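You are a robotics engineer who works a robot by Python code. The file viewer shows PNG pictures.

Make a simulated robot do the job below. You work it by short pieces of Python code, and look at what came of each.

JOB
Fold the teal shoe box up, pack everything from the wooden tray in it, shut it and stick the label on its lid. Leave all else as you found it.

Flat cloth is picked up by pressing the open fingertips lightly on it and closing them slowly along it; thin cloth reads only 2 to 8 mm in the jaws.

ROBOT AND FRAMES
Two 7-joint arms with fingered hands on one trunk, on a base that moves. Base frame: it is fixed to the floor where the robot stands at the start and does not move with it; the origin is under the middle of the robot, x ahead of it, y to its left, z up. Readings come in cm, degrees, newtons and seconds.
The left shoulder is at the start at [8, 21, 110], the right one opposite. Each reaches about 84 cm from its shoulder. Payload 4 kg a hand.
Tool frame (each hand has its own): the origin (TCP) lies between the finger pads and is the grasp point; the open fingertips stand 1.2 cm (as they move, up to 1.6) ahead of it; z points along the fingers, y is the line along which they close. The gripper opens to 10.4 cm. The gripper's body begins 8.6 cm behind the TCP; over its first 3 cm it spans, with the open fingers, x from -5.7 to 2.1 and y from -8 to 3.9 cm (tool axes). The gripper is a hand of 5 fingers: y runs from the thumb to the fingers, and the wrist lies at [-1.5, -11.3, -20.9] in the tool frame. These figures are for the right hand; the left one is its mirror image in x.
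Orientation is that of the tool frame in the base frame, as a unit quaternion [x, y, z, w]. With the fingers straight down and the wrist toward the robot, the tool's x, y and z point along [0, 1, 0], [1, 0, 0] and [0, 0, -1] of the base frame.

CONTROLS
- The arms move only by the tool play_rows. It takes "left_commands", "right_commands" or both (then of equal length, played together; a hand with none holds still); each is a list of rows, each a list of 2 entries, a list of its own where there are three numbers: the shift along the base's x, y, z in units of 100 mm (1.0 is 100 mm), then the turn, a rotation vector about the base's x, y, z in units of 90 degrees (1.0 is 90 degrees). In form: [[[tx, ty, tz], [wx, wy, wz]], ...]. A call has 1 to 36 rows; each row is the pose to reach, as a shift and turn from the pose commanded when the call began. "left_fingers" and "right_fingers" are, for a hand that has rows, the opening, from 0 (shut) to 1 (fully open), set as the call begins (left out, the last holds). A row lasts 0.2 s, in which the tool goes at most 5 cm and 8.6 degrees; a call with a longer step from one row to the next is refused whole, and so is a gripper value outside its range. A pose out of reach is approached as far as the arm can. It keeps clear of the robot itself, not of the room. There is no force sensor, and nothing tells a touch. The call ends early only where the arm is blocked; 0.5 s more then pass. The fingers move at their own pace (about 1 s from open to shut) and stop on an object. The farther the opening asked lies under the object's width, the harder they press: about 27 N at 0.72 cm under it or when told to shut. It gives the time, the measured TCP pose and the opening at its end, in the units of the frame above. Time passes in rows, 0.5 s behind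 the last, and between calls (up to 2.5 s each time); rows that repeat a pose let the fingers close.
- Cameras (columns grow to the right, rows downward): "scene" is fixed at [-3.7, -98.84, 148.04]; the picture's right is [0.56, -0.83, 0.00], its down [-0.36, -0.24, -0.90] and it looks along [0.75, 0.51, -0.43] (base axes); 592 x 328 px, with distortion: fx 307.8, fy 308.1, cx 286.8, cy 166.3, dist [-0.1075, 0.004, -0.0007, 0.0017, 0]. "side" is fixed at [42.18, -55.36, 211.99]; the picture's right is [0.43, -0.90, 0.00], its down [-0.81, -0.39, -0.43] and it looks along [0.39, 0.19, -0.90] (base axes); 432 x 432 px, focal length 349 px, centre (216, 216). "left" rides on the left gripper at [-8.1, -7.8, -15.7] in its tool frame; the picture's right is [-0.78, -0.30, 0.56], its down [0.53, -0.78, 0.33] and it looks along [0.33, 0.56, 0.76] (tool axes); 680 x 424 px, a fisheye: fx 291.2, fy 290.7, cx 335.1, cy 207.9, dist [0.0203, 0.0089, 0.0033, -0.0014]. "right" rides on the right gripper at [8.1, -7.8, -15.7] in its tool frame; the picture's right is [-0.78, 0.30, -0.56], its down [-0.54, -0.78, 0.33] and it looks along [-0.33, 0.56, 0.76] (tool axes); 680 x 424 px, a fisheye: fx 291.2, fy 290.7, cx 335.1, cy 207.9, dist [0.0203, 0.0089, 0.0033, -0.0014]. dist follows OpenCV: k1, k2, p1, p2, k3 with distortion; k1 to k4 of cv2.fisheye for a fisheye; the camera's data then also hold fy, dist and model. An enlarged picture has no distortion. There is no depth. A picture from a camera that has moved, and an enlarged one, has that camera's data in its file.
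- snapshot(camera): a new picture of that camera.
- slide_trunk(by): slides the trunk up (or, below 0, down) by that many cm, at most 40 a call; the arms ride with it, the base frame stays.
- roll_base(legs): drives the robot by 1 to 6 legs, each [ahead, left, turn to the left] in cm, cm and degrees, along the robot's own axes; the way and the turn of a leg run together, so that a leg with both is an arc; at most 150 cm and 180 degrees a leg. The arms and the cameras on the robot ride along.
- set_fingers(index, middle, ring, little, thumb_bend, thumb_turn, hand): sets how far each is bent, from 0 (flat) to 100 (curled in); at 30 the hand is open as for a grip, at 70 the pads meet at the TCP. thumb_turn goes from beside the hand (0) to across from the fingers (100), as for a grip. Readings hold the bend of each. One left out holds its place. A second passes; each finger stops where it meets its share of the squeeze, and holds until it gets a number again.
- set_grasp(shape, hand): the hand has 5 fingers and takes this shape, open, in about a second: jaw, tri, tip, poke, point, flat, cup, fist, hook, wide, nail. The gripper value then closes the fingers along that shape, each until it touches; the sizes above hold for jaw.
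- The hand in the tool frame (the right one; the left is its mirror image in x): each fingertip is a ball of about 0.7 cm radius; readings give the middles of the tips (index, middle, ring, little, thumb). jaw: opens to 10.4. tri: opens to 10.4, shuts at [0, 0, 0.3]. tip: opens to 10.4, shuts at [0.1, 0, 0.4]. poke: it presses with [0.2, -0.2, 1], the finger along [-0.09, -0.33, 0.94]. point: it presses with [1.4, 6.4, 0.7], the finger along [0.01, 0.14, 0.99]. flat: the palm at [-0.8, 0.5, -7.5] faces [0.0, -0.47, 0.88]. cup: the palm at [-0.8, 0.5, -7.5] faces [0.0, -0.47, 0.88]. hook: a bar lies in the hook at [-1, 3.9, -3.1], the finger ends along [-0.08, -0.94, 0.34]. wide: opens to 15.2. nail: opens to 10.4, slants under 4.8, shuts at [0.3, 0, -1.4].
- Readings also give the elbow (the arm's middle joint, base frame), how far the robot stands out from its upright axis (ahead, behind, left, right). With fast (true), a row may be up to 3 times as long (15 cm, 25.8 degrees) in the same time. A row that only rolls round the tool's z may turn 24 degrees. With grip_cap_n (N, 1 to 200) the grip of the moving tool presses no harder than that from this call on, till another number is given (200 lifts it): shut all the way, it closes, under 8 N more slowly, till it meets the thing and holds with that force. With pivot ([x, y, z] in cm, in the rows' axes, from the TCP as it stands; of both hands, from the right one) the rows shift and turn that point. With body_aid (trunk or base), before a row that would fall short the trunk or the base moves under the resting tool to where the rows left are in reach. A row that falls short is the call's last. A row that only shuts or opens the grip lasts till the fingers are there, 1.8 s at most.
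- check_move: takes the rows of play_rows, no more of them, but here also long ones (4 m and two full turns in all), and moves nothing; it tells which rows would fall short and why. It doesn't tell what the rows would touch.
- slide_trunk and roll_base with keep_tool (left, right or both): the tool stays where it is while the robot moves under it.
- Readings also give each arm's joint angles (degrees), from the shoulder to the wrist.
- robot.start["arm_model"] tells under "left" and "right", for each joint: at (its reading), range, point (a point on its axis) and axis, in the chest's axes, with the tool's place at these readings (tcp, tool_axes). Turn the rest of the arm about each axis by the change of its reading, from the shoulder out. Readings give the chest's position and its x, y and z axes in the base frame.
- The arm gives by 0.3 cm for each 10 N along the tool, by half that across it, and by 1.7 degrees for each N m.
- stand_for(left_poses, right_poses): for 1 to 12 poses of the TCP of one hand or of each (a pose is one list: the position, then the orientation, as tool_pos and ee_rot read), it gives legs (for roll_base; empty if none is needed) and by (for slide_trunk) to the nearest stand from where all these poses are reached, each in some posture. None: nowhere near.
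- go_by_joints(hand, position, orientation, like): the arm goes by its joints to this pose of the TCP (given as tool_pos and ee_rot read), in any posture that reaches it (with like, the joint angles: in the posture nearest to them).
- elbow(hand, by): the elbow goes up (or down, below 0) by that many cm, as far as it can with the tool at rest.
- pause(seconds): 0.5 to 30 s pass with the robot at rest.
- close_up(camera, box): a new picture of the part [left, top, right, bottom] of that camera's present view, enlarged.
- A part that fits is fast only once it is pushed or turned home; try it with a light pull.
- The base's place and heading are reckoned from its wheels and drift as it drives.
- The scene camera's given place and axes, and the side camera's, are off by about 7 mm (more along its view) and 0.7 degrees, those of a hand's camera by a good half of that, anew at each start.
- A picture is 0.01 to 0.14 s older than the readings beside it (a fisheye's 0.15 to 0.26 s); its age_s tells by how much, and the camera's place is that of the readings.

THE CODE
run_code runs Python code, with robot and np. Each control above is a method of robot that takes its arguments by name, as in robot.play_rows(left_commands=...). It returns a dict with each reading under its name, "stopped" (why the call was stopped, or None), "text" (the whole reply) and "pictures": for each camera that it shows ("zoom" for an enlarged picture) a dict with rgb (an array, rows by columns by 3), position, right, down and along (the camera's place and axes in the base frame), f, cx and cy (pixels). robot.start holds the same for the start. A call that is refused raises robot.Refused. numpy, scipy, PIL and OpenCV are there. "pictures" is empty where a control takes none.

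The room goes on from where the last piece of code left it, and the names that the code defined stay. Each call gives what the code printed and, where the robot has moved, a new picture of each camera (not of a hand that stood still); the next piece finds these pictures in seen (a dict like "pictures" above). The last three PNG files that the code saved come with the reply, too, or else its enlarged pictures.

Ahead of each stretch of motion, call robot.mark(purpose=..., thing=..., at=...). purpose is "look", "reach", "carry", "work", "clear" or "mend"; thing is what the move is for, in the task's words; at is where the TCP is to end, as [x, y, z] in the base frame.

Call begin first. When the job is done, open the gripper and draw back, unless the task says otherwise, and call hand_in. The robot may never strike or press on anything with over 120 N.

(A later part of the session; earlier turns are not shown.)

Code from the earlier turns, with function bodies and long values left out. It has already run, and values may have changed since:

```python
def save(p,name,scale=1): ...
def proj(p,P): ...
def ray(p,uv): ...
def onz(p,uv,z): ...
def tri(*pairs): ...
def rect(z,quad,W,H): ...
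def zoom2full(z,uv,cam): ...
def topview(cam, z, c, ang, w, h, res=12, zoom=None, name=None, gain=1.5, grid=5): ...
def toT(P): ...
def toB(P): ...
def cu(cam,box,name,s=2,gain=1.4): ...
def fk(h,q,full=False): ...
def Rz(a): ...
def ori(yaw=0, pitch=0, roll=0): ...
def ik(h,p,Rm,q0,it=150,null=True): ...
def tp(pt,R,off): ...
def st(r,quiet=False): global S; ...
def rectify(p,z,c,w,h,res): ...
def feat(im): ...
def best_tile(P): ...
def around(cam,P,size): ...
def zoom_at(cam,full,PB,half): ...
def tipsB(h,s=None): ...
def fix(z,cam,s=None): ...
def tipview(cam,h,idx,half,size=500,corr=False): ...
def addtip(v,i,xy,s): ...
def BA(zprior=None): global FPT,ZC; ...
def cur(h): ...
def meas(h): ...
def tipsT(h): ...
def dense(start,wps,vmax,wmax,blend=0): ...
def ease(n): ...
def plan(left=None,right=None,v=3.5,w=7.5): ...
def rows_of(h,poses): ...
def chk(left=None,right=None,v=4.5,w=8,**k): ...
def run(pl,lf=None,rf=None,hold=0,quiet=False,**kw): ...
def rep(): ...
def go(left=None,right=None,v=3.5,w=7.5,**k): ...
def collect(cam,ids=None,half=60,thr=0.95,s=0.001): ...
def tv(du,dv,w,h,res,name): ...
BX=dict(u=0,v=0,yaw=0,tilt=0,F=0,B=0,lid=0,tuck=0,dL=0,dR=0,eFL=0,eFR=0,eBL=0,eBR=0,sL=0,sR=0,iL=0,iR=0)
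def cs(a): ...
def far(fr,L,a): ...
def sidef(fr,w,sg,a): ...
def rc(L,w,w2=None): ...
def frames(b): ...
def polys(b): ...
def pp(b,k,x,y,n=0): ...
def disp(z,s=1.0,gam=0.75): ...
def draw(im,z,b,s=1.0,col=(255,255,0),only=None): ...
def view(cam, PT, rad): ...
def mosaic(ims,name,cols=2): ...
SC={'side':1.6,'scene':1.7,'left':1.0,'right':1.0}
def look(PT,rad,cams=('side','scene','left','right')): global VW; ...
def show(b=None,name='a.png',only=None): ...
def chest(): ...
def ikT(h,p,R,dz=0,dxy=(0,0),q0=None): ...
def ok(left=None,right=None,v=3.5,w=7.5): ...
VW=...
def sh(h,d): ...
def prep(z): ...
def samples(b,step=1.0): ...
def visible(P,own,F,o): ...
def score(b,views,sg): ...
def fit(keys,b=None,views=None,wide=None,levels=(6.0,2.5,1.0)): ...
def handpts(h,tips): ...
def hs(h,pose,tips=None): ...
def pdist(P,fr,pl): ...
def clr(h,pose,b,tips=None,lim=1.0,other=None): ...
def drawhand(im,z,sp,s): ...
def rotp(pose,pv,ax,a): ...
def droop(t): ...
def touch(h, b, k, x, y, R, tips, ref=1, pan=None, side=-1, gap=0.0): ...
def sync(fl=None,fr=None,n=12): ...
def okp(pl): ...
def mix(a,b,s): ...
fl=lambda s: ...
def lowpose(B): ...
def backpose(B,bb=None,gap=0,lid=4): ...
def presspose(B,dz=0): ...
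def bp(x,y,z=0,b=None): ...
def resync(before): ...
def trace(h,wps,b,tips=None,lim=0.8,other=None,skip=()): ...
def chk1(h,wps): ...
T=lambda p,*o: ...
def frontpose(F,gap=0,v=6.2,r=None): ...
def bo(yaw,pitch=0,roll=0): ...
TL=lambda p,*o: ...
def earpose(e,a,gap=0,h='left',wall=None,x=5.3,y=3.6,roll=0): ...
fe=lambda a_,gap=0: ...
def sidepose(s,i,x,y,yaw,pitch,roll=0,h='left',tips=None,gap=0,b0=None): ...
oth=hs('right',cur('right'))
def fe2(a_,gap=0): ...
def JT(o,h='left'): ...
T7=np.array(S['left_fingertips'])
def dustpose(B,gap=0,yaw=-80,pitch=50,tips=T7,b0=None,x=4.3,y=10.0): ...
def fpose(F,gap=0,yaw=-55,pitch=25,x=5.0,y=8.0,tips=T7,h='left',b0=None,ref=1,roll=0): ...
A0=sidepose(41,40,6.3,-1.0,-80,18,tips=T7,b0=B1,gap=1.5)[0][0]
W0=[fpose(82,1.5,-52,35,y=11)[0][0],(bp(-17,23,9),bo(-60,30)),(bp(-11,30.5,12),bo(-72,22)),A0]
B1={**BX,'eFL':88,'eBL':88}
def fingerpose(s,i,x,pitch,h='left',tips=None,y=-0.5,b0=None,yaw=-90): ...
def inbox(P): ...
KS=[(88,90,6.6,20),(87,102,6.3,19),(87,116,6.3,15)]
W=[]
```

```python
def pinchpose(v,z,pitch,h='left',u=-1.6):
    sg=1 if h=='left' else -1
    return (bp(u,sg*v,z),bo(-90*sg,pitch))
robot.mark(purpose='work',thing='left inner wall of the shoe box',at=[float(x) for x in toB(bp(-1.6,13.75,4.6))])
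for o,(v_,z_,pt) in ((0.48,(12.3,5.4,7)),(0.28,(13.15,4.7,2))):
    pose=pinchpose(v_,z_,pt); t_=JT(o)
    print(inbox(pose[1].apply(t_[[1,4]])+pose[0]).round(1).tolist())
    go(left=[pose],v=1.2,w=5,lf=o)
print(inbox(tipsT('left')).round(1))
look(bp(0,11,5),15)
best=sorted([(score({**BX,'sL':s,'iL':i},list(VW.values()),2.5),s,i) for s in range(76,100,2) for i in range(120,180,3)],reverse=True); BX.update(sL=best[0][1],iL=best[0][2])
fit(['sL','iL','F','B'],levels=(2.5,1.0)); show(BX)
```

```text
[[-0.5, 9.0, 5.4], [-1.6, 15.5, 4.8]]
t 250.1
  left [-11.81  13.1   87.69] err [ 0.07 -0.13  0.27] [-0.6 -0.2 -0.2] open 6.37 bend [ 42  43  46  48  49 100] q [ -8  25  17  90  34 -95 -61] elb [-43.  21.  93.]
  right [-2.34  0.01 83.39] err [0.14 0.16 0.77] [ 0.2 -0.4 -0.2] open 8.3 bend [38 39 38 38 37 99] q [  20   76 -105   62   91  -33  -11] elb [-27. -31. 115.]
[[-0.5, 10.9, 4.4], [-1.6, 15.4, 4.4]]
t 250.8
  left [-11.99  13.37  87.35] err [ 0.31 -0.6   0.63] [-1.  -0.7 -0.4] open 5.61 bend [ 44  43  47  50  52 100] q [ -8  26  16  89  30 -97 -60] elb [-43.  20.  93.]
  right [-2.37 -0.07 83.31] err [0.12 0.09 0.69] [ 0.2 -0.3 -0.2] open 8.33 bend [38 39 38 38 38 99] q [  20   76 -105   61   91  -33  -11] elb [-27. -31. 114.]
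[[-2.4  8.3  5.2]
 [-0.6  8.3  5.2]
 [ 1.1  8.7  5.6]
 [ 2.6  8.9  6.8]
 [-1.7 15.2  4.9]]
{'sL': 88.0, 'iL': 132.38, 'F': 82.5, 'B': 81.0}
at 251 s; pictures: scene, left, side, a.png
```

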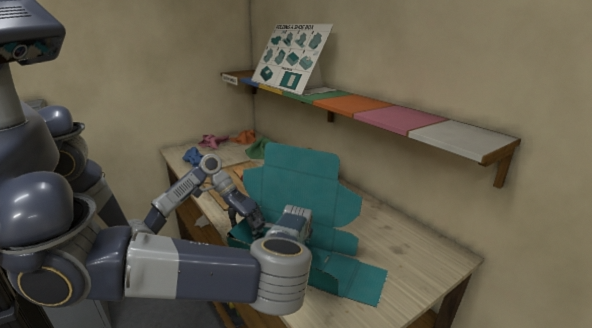

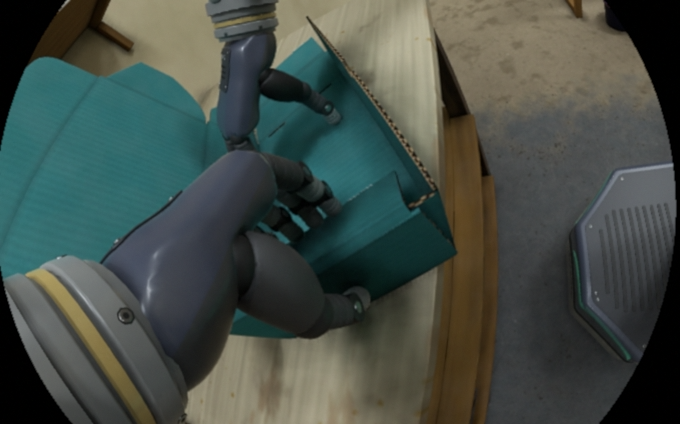

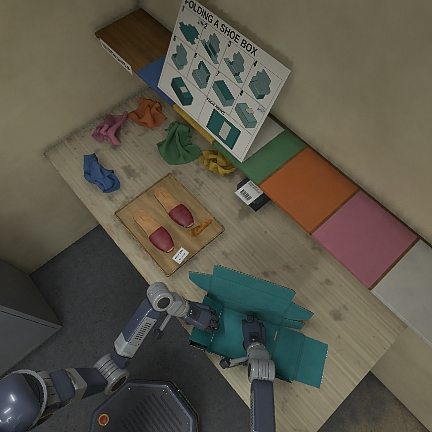

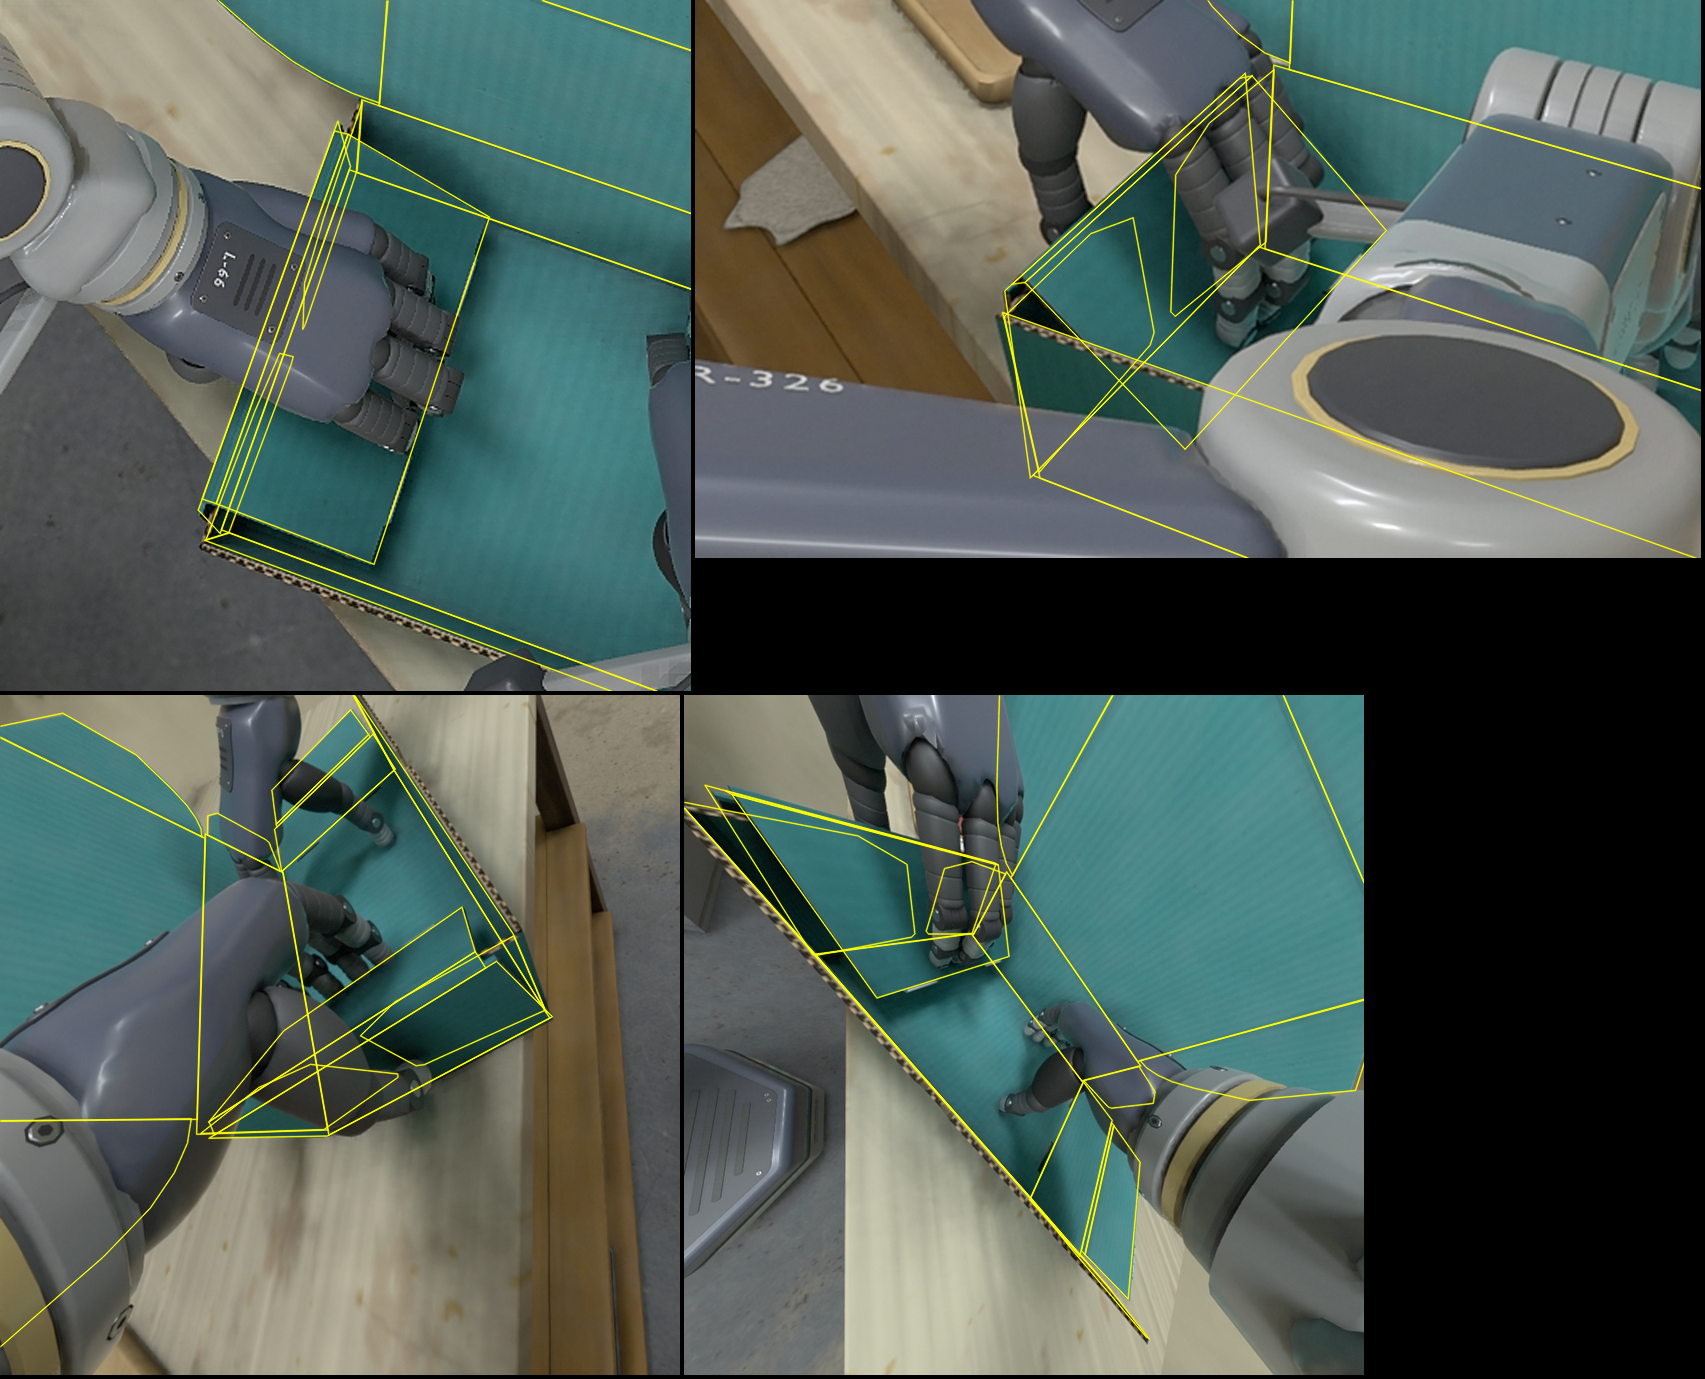

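```python
ims=[]
for cam,P_,rad in (('scene',bp(-7.7,13.5,8),4),('right',bp(-7.7,13.5,8),3.5),('left',bp(-7.7,13.5,8),3.5),('side',bp(7.7,13.5,8),5)):
    z=view(cam,P_,rad); ims.append(disp(z,SC[cam],0.6))
mosaic(ims,'a.png')
print(S['text'])
```

```text
time: 250.8
left_tool_pos: [54.93, -42.89, 87.35]
left_ee_rot: [0.998, 0.056, 0.003, 0.028]
left_opening: 5.61
left_shape: jaw
left_bend: [44.0, 43.0, 47.0, 50.0, 52.0, 100.0]
left_fingertips: [[-0.74, 4.14, 0.37], [1.04, 4.2, 0.38], [2.8, 3.78, -0.05], [4.23, 3.59, -1.22], [-0.13, -2.78, 0.26]]
left_joint angles: [-7.9, 26.3, 15.6, 89.4, 30.4, -96.9, -60.0]
left_elbow: [28.84, -24.41, 93.22]
right_tool_pos: [58.67, -58.99, 83.31]
right_ee_rot: [0.51, 0.86, 0.002, 0.002]
right_opening: 8.33
right_shape: jaw
right_bend: [38.0, 39.0, 38.0, 38.0, 38.0, 99.0]
right_fingertips: [[0.61, 4.8, 0.39], [-1.14, 4.74, 0.46], [-2.77, 4.96, -0.12], [-4.31, 4.98, -1.51], [0.06, -4.76, 0.4]]
right_joint angles: [19.9, 76.1, -105.3, 61.4, 91.4, -33.1, -10.9]
right_elbow: [23.76, -78.42, 114.38]
left joints allow a turn about the tool's z of: [150.0, -240.0]
trunk travel left (down, up): [-58.6, 25.4]
robot x, y, heading: [3.77, -34.92, -22.1]
stands out: [67.4, 27.0, 28.4, 40.0]
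chest position: [3.91, -35.04, 121.13]
chest axes: [[0.9267, -0.3758, -0.001], [0.3758, 0.9267, 0.0012], [0.0005, -0.0015, 1.0]]
at 253 s; pictures: a.png
```

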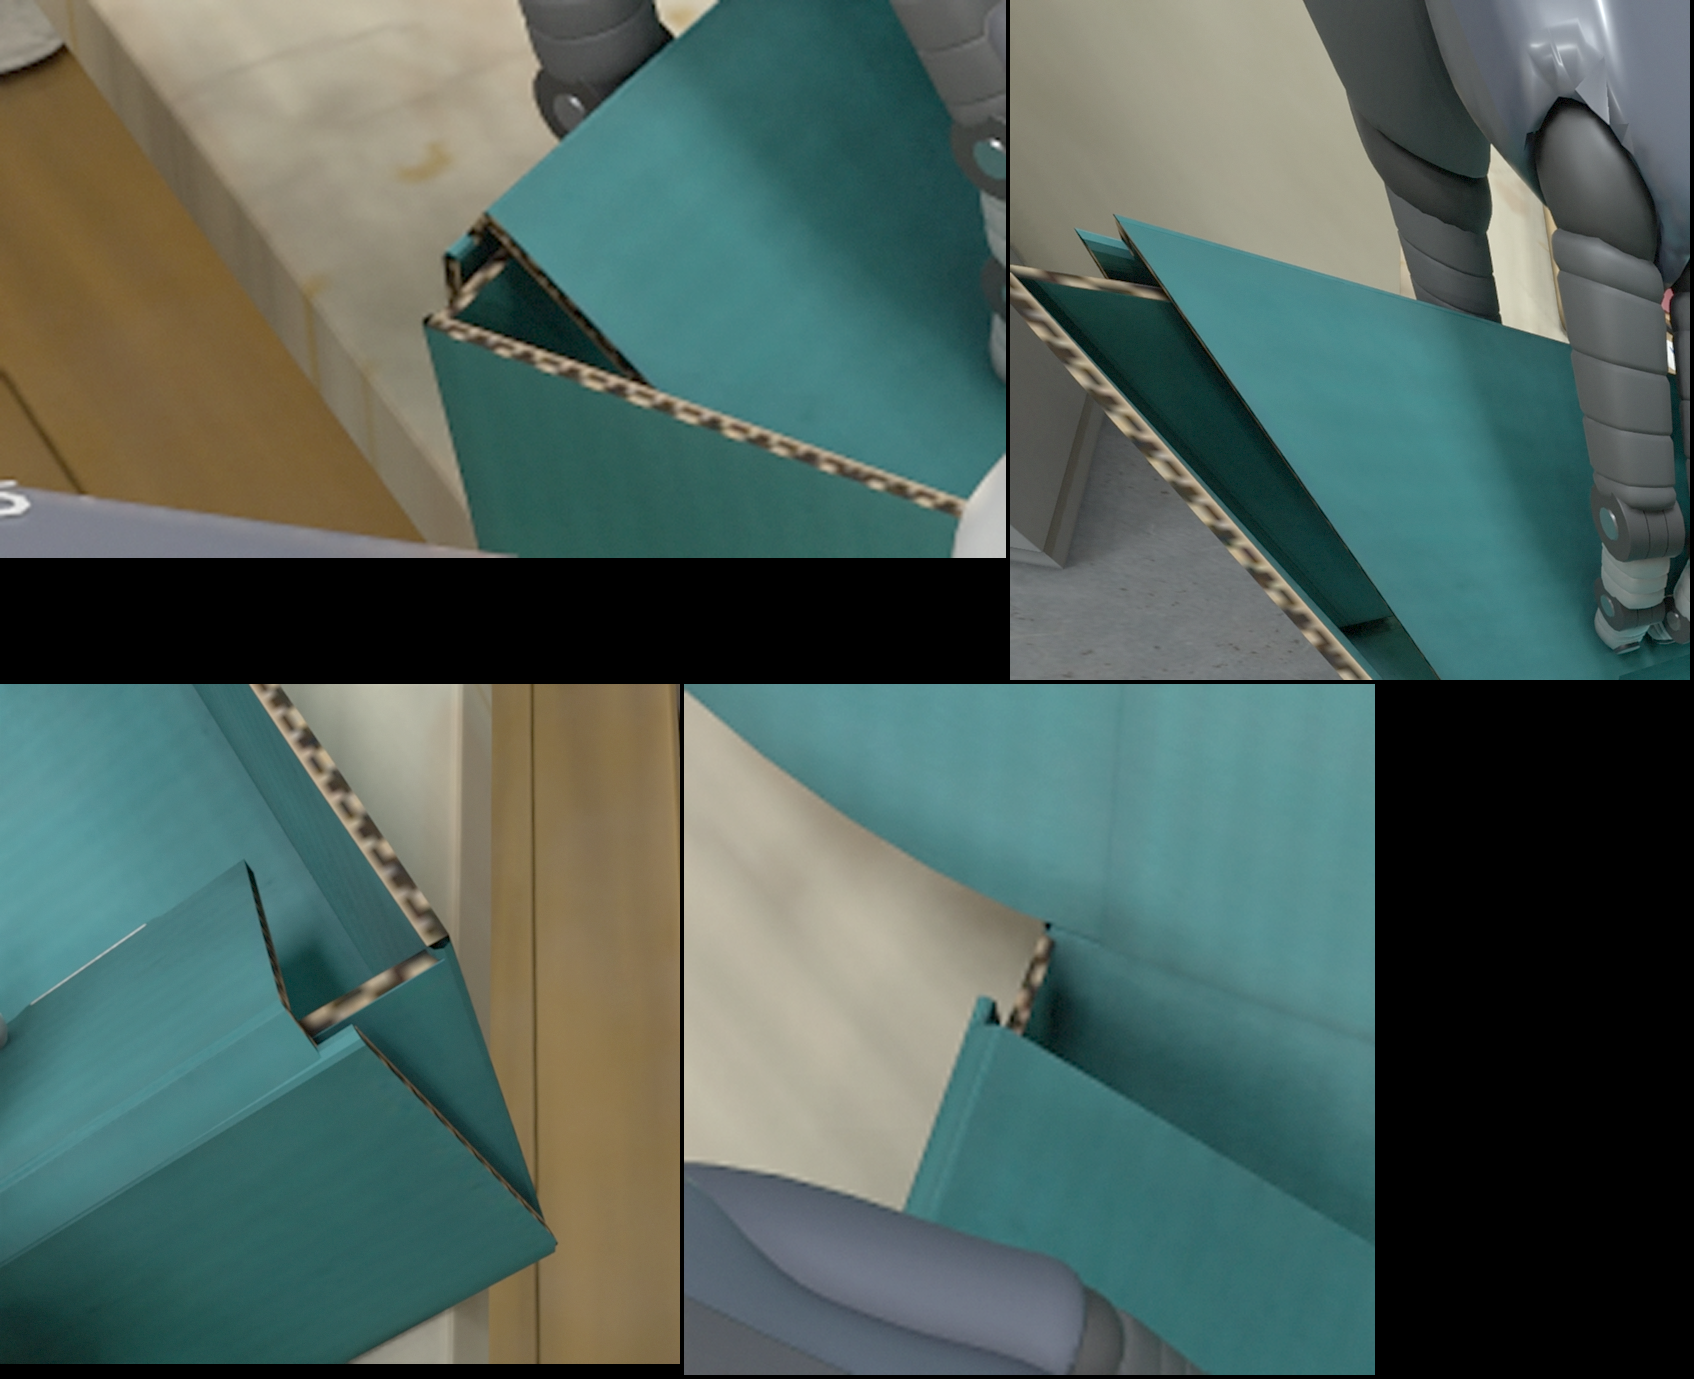

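```python
T8R=np.array(S['right_fingertips'])
def hookpose(B,gap=0,y=-3.0,pitch=15,x=6.0,lid=None):
    b={**BX,'B':B}
    return tp(pp(b,'tuck',x,y,-0.85-gap),bo(0,pitch),T8R[1]),b
H0=hookpose(81,1.8)[0]
W=[(bp(-0.3,-4,9),bo(18,3)),(bp(1,-3,26),bo(6,12)),(bp(4.5,-2,34),bo(0,15)),(H0[0]+[0,0,4],H0[1]),H0]
othL=hs('left',meas('left'))
print(trace('right',W,BX,T8R,1.2,othL,skip=('base','table')))
W2=[hookpose(B)[0] for B in (83,88,93)]
for B in (83,93): print(clr('right',hookpose(B)[0],{**BX,'B':B},T8R,2,othL))
print(ok(right=W+W2), H0[0])
print(inbox(cur('left')[0]),inbox(meas('left')[0]))
```

```text
r 0 / 25 B:ringP 1.1i
   r 23 / 25 tuck:litD 1.0o
   r 24 / 25 tuck:litD 0.7o
True
tuck:indD -0.5o
tuck:indD -0.2o
True [  5.67   6.87 110.51]
[-1.6  13.15  4.7 ] [-1.63 12.48  5.33]
at 255 s; pictures: scene, side
```

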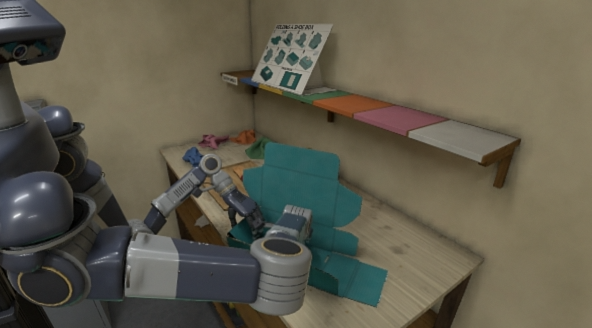

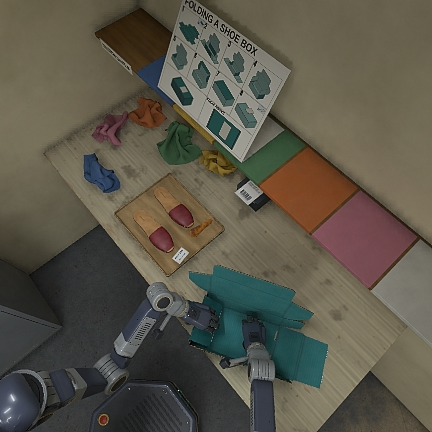

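```python
robot.mark(purpose='mend',thing='back wall of the shoe box',at=[float(x) for x in toB(W2[-1][0])])
go(left=[pinchpose(11.65,5.55,6)],v=1.0,lf=0.57)
go(right=W,v=4.0,w=7,quiet=True)
go(right=W2,v=1.6,w=5)
BX['B']=90; BX['iL']=128
look(bp(1,6,9),24)
fit(['B','lid','tuck','sL','iL','F'],levels=(2.5,1.0),wide={'B':(78,98)}); fit(['u','v','yaw'],levels=(2.5,1.0)); show(BX)
```

```text
t 256.2
  left [-11.57  12.66  87.57] err [-0. -0.  0.] [-0.4  0.3 -0. ] open 5.92 bend [ 47  47  47  47  48 100] q [ -8  26  16  89  33 -95 -60] elb [-43.  20.  93.]
  right [-2.17  0.09 83.32] err [0.32 0.24 0.7 ] [ 0.2 -0.4 -0.2] open 8.32 bend [38 39 38 38 37 99] q [  20   76 -105   62   91  -33  -11] elb [-27. -31. 114.]
t 261.2
  left [-11.5   12.53  87.56] err [ 0.06 -0.13 -0.01] [-0.4  0.3 -0. ] open 5.95 bend [ 47  47  47  47  47 100] q [ -9  26  17  89  33 -95 -60] elb [-43.  20.  93.]
  right [ -1.43   2.8  111.36] err [-0.11 -0.13  0.03] [-0.1 -0.1 -0.2] open 8.14 bend [38 38 38 38 39 99] q [ 25 108 -93  84  74 -46  45] elb [-29. -33. 130.]
{'B': 92.38, 'lid': 0.88, 'tuck': 3.25, 'sL': 86.5, 'iL': 130.12, 'F': 82.38}
{'u': -4.48, 'v': 3.38, 'yaw': 29.4}
at 261 s; pictures: scene, right, left, side, a.png
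```

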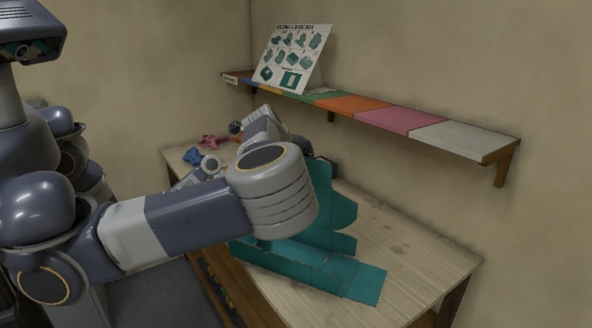

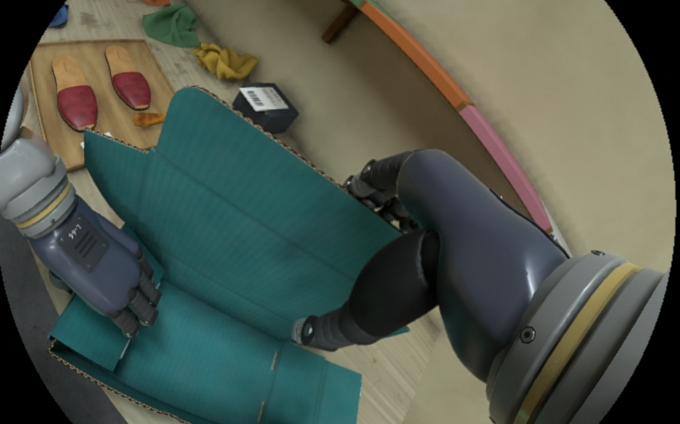

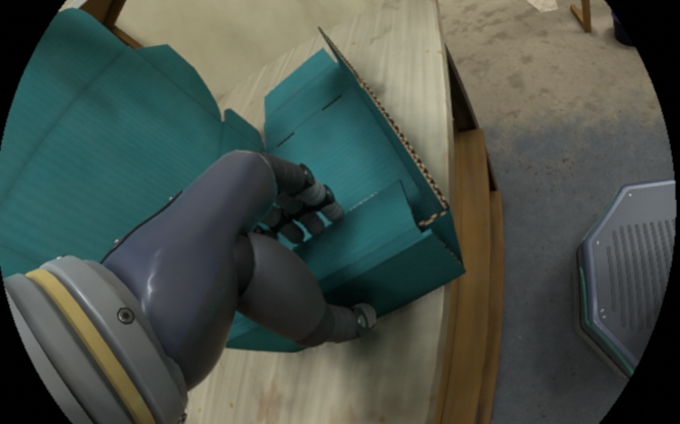

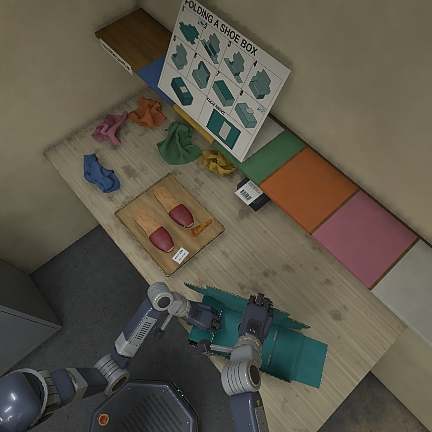

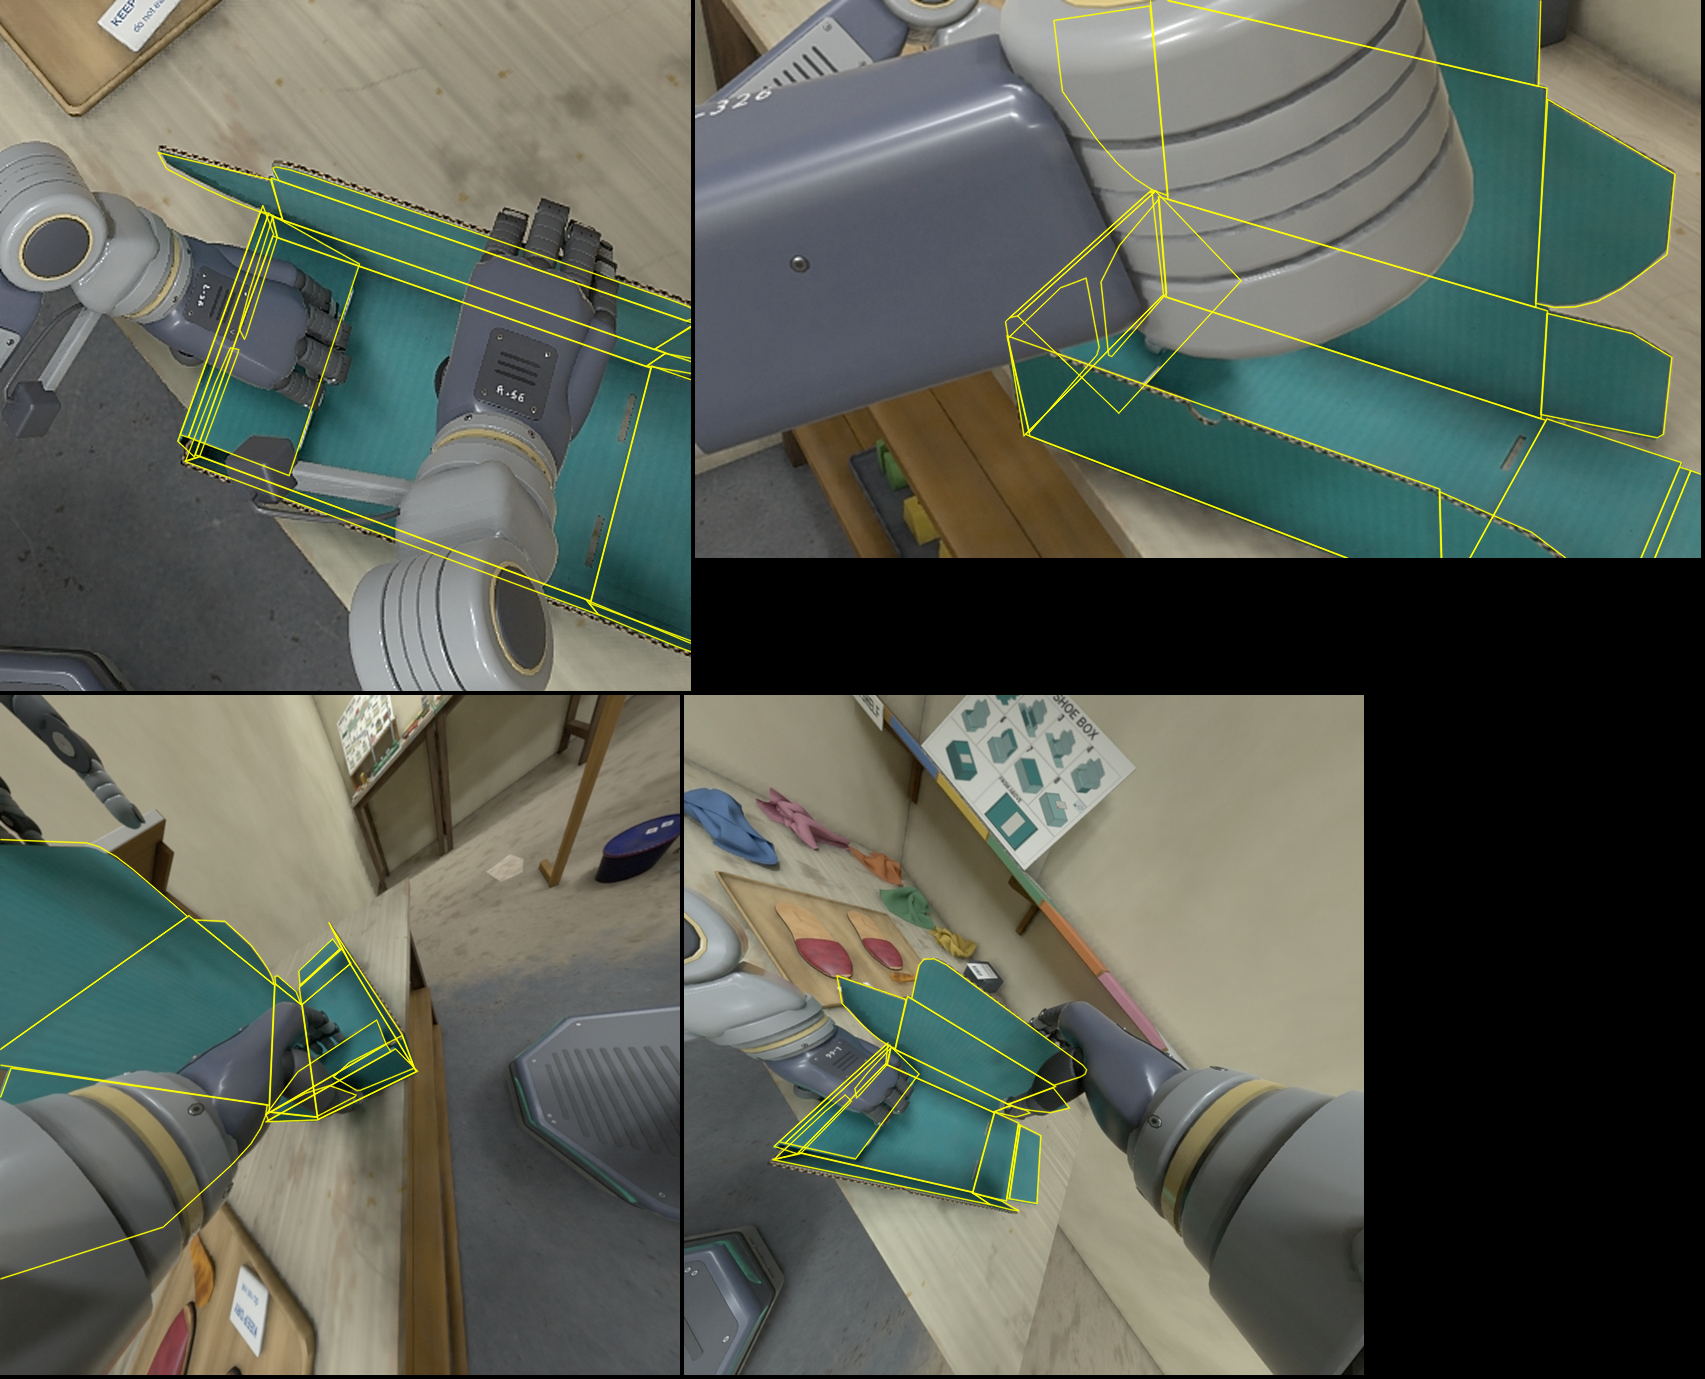

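```python
robot.mark(purpose='work',thing='left inner wall of the shoe box',at=[float(x) for x in toB(bp(-1.6,13.75,4.6))])
go(left=[pinchpose(12.6,4.9,4)],right=[hookpose(91.3)[0]],v=0.7,w=5,lf=0.38,hold=1)
print(inbox(tipsT('left')).round(1))
look(bp(0,11,5),17)
best=sorted([(score({**BX,'sL':s,'iL':i},list(VW.values()),2.5),s,i) for s in range(76,100,2) for i in range(120,180,3)],reverse=True); BX.update(sL=best[0][1],iL=best[0][2])
fit(['sL','iL','F','B','u','v','yaw'],levels=(2.5,1.0)); show(BX)
```

```text
t 262.3
  left [-11.88  13.33  87.09] err [ 0.18 -0.23  0.17] [-0.5  0.2  0.1] open 4.75 bend [ 53  51  54  54  52 100] q [ -8  26  16  89  31 -96 -60] elb [-43.  21.  93.]
  right [ -1.28   3.09 111.44] err [-0.07  0.01  0.06] [-0.2 -0.1 -0.2] open 8.14 bend [38 38 38 38 39 99] q [ 24 108 -93  84  74 -46  44] elb [-29. -33. 130.]
[[-2.2  9.3  5.1]
 [-0.5  9.2  4.9]
 [ 1.3  9.4  5.2]
 [ 2.7  9.4  6.4]
 [-1.5 15.2  4.5]]
{'sL': 85.62, 'iL': 141.88, 'F': 82.62, 'B': 91.88, 'u': -4.5, 'v': 3.48, 'yaw': 28.88}
at 262 s; pictures: scene, left, side, a.png
```

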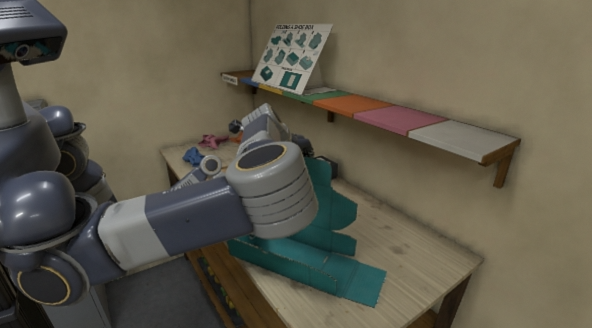

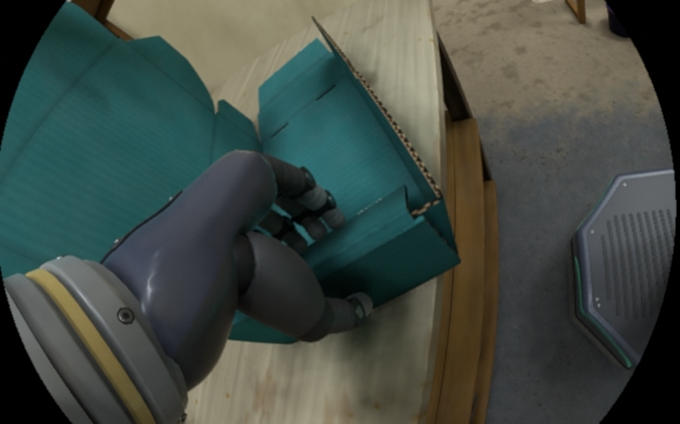

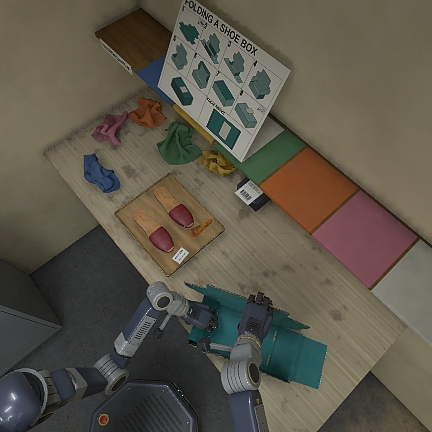

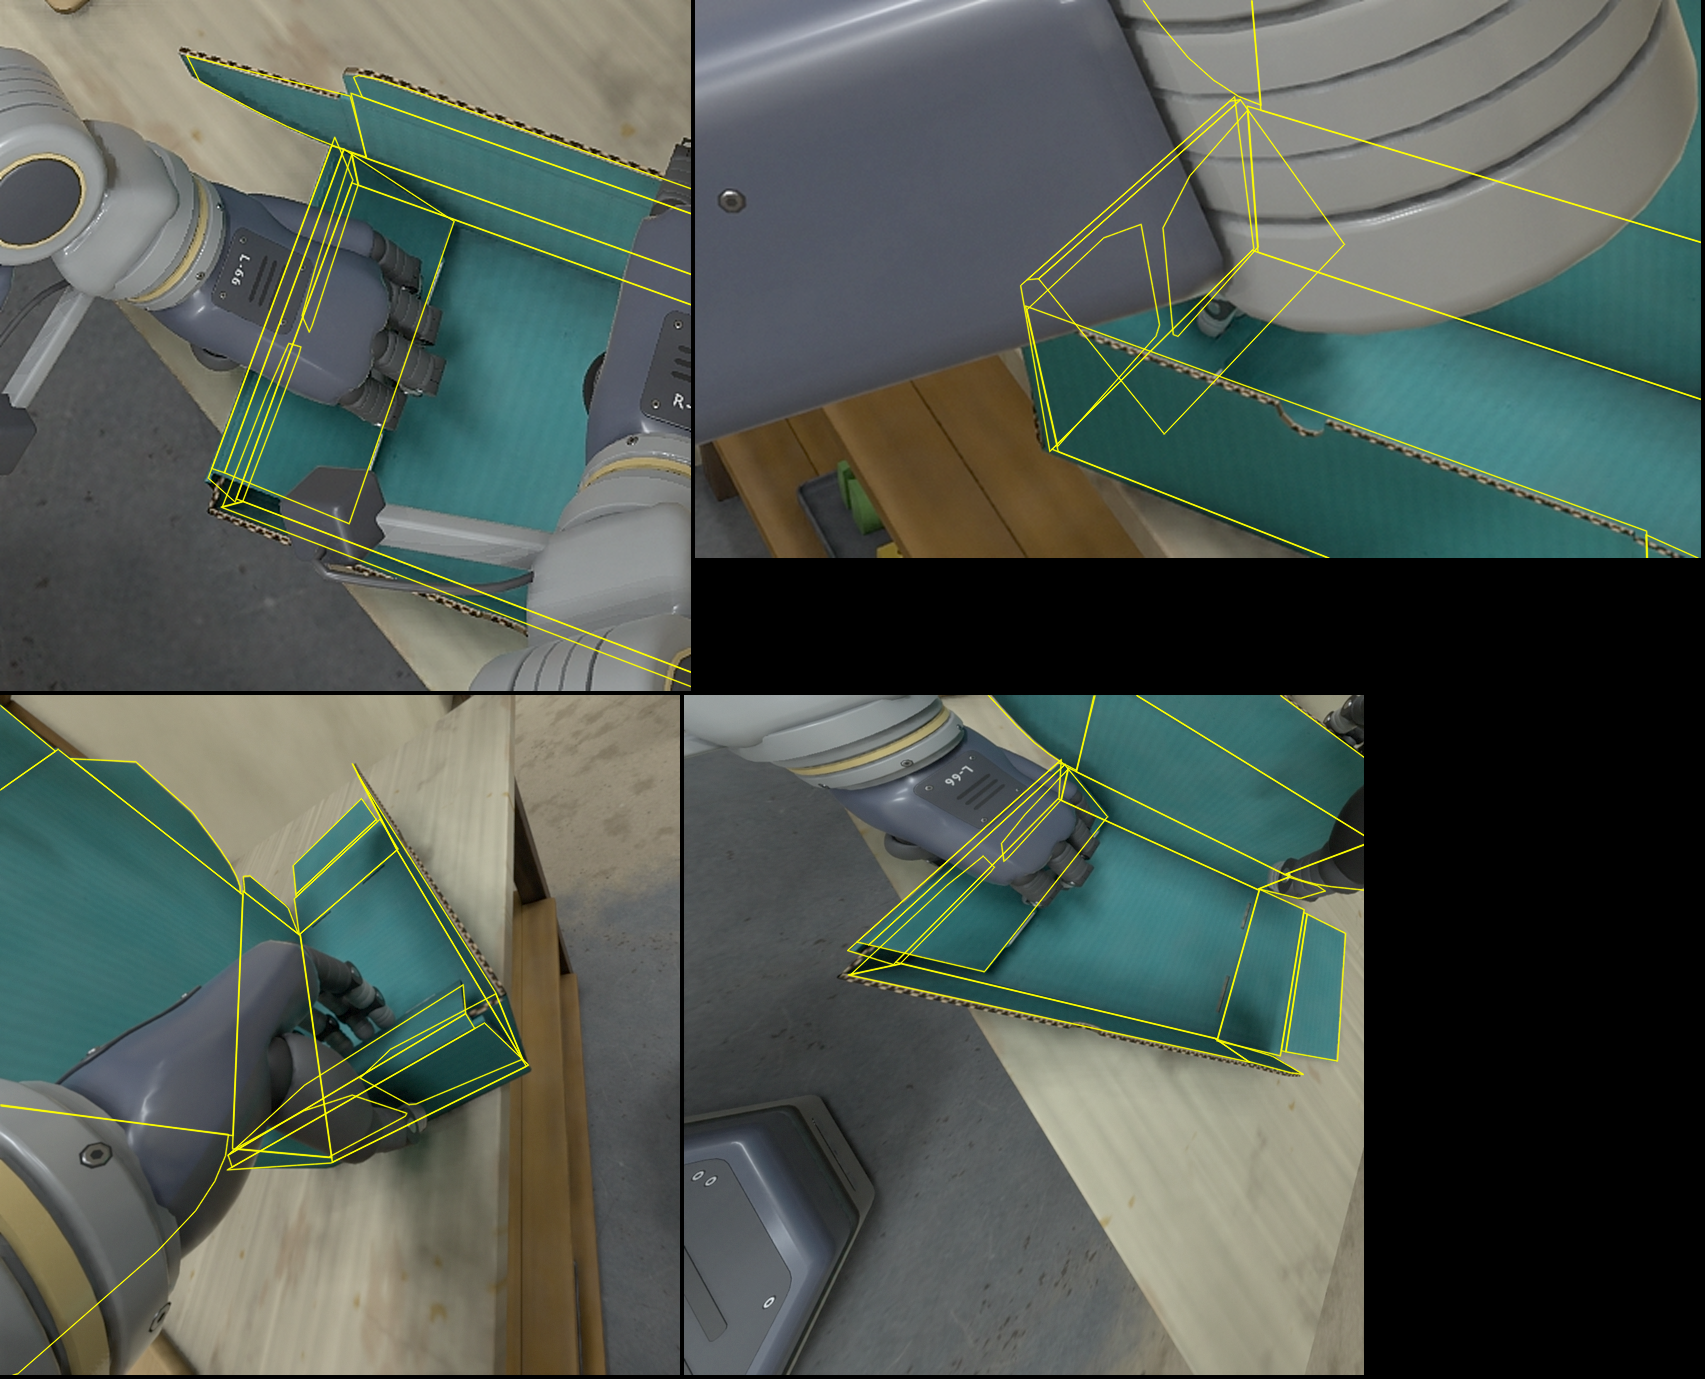

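```python
BX.update(u=-4.5,v=3.45,yaw=29.1)
BR=dict(BX)
rp=lambda F_,gap=0: fpose(F_,gap,-5,22,x=5.6,y=5.0,tips=T8R,h='right',b0=BR)[0][0]
c=cur('right')
W0=[(c[0]+Rz(BX['yaw']).apply([1.6,0,4.2]),c[1]),(bp(-5,-1,33),bo(-2,17)),(bp(-15.5,2,19),bo(-4,21)),(rp(82,1.5)[0]+[0,0,3],rp(82)[1]),rp(82,1.0)]
W1=[rp(F_) for F_ in (85,91.5)]
othL=hs('left',meas('left'))
print(clr('right',W1[-1],{**BX,'F':91.5},T8R,2,othL))
if trace('right',W0,{**BX,'B':86},T8R,0.9,othL,skip=('tuck',)) and ok(right=W0+W1):
    robot.mark(purpose='mend',thing='front wall of the shoe box',at=[float(x) for x in toB(W1[-1][0])])
    go(right=W0,v=4.0,w=7,quiet=True)
    go(right=W1,v=0.9,w=5,hold=1)
    print(inbox(tipsT('left')).round(1))
    look(bp(0,8,5),20); BX.update(B=86,F=89,lid=0,tuck=0)
    fit(['u','v','yaw'],levels=(2.5,1.0),wide={'F':(80,95),'B':(78,95)})
    best=sorted([(score({**BX,'sL':s,'iL':i},list(VW.values()),2.5),s,i) for s in range(76,100,2) for i in range(120,180,3)],reverse=True); BX.update(sL=best[0][1],iL=best[0][2])
    fit(['sL','iL','F','B'],levels=(2.5,1.0)); show(BX)
```

```text
F:indT -0.0o
t 267.9
  left [-11.97  13.1   86.93] err [ 0.08 -0.47  0.01] [-0.6  0.1  0. ] open 3.49 bend [ 57  56  58  61  57 100] q [ -8  26  17  89  31 -96 -60] elb [-43.  21.  93.]
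  right [-19.33   2.67  86.5 ] err [-0.12 -0.07  0.1 ] [ 0.1 -0.  -0.1] open 8.07 bend [38 39 38 38 39 99] q [  33   61 -122  113  -12  -65   92] elb [-32. -35. 108.]
[[-2.5  9.5  4.8]
 [-0.8  9.5  4.7]
 [ 0.9  9.8  5.1]
 [ 2.4  9.9  6.2]
 [-1.8 14.7  4.4]]
{'u': -4.18, 'v': 3.3, 'yaw': 29.84, 'F': 94.0, 'B': 88.0}
{'sL': 87.0, 'iL': 145.5, 'F': 93.0, 'B': 88.25}
at 268 s; pictures: scene, right, left, side, a.png
```

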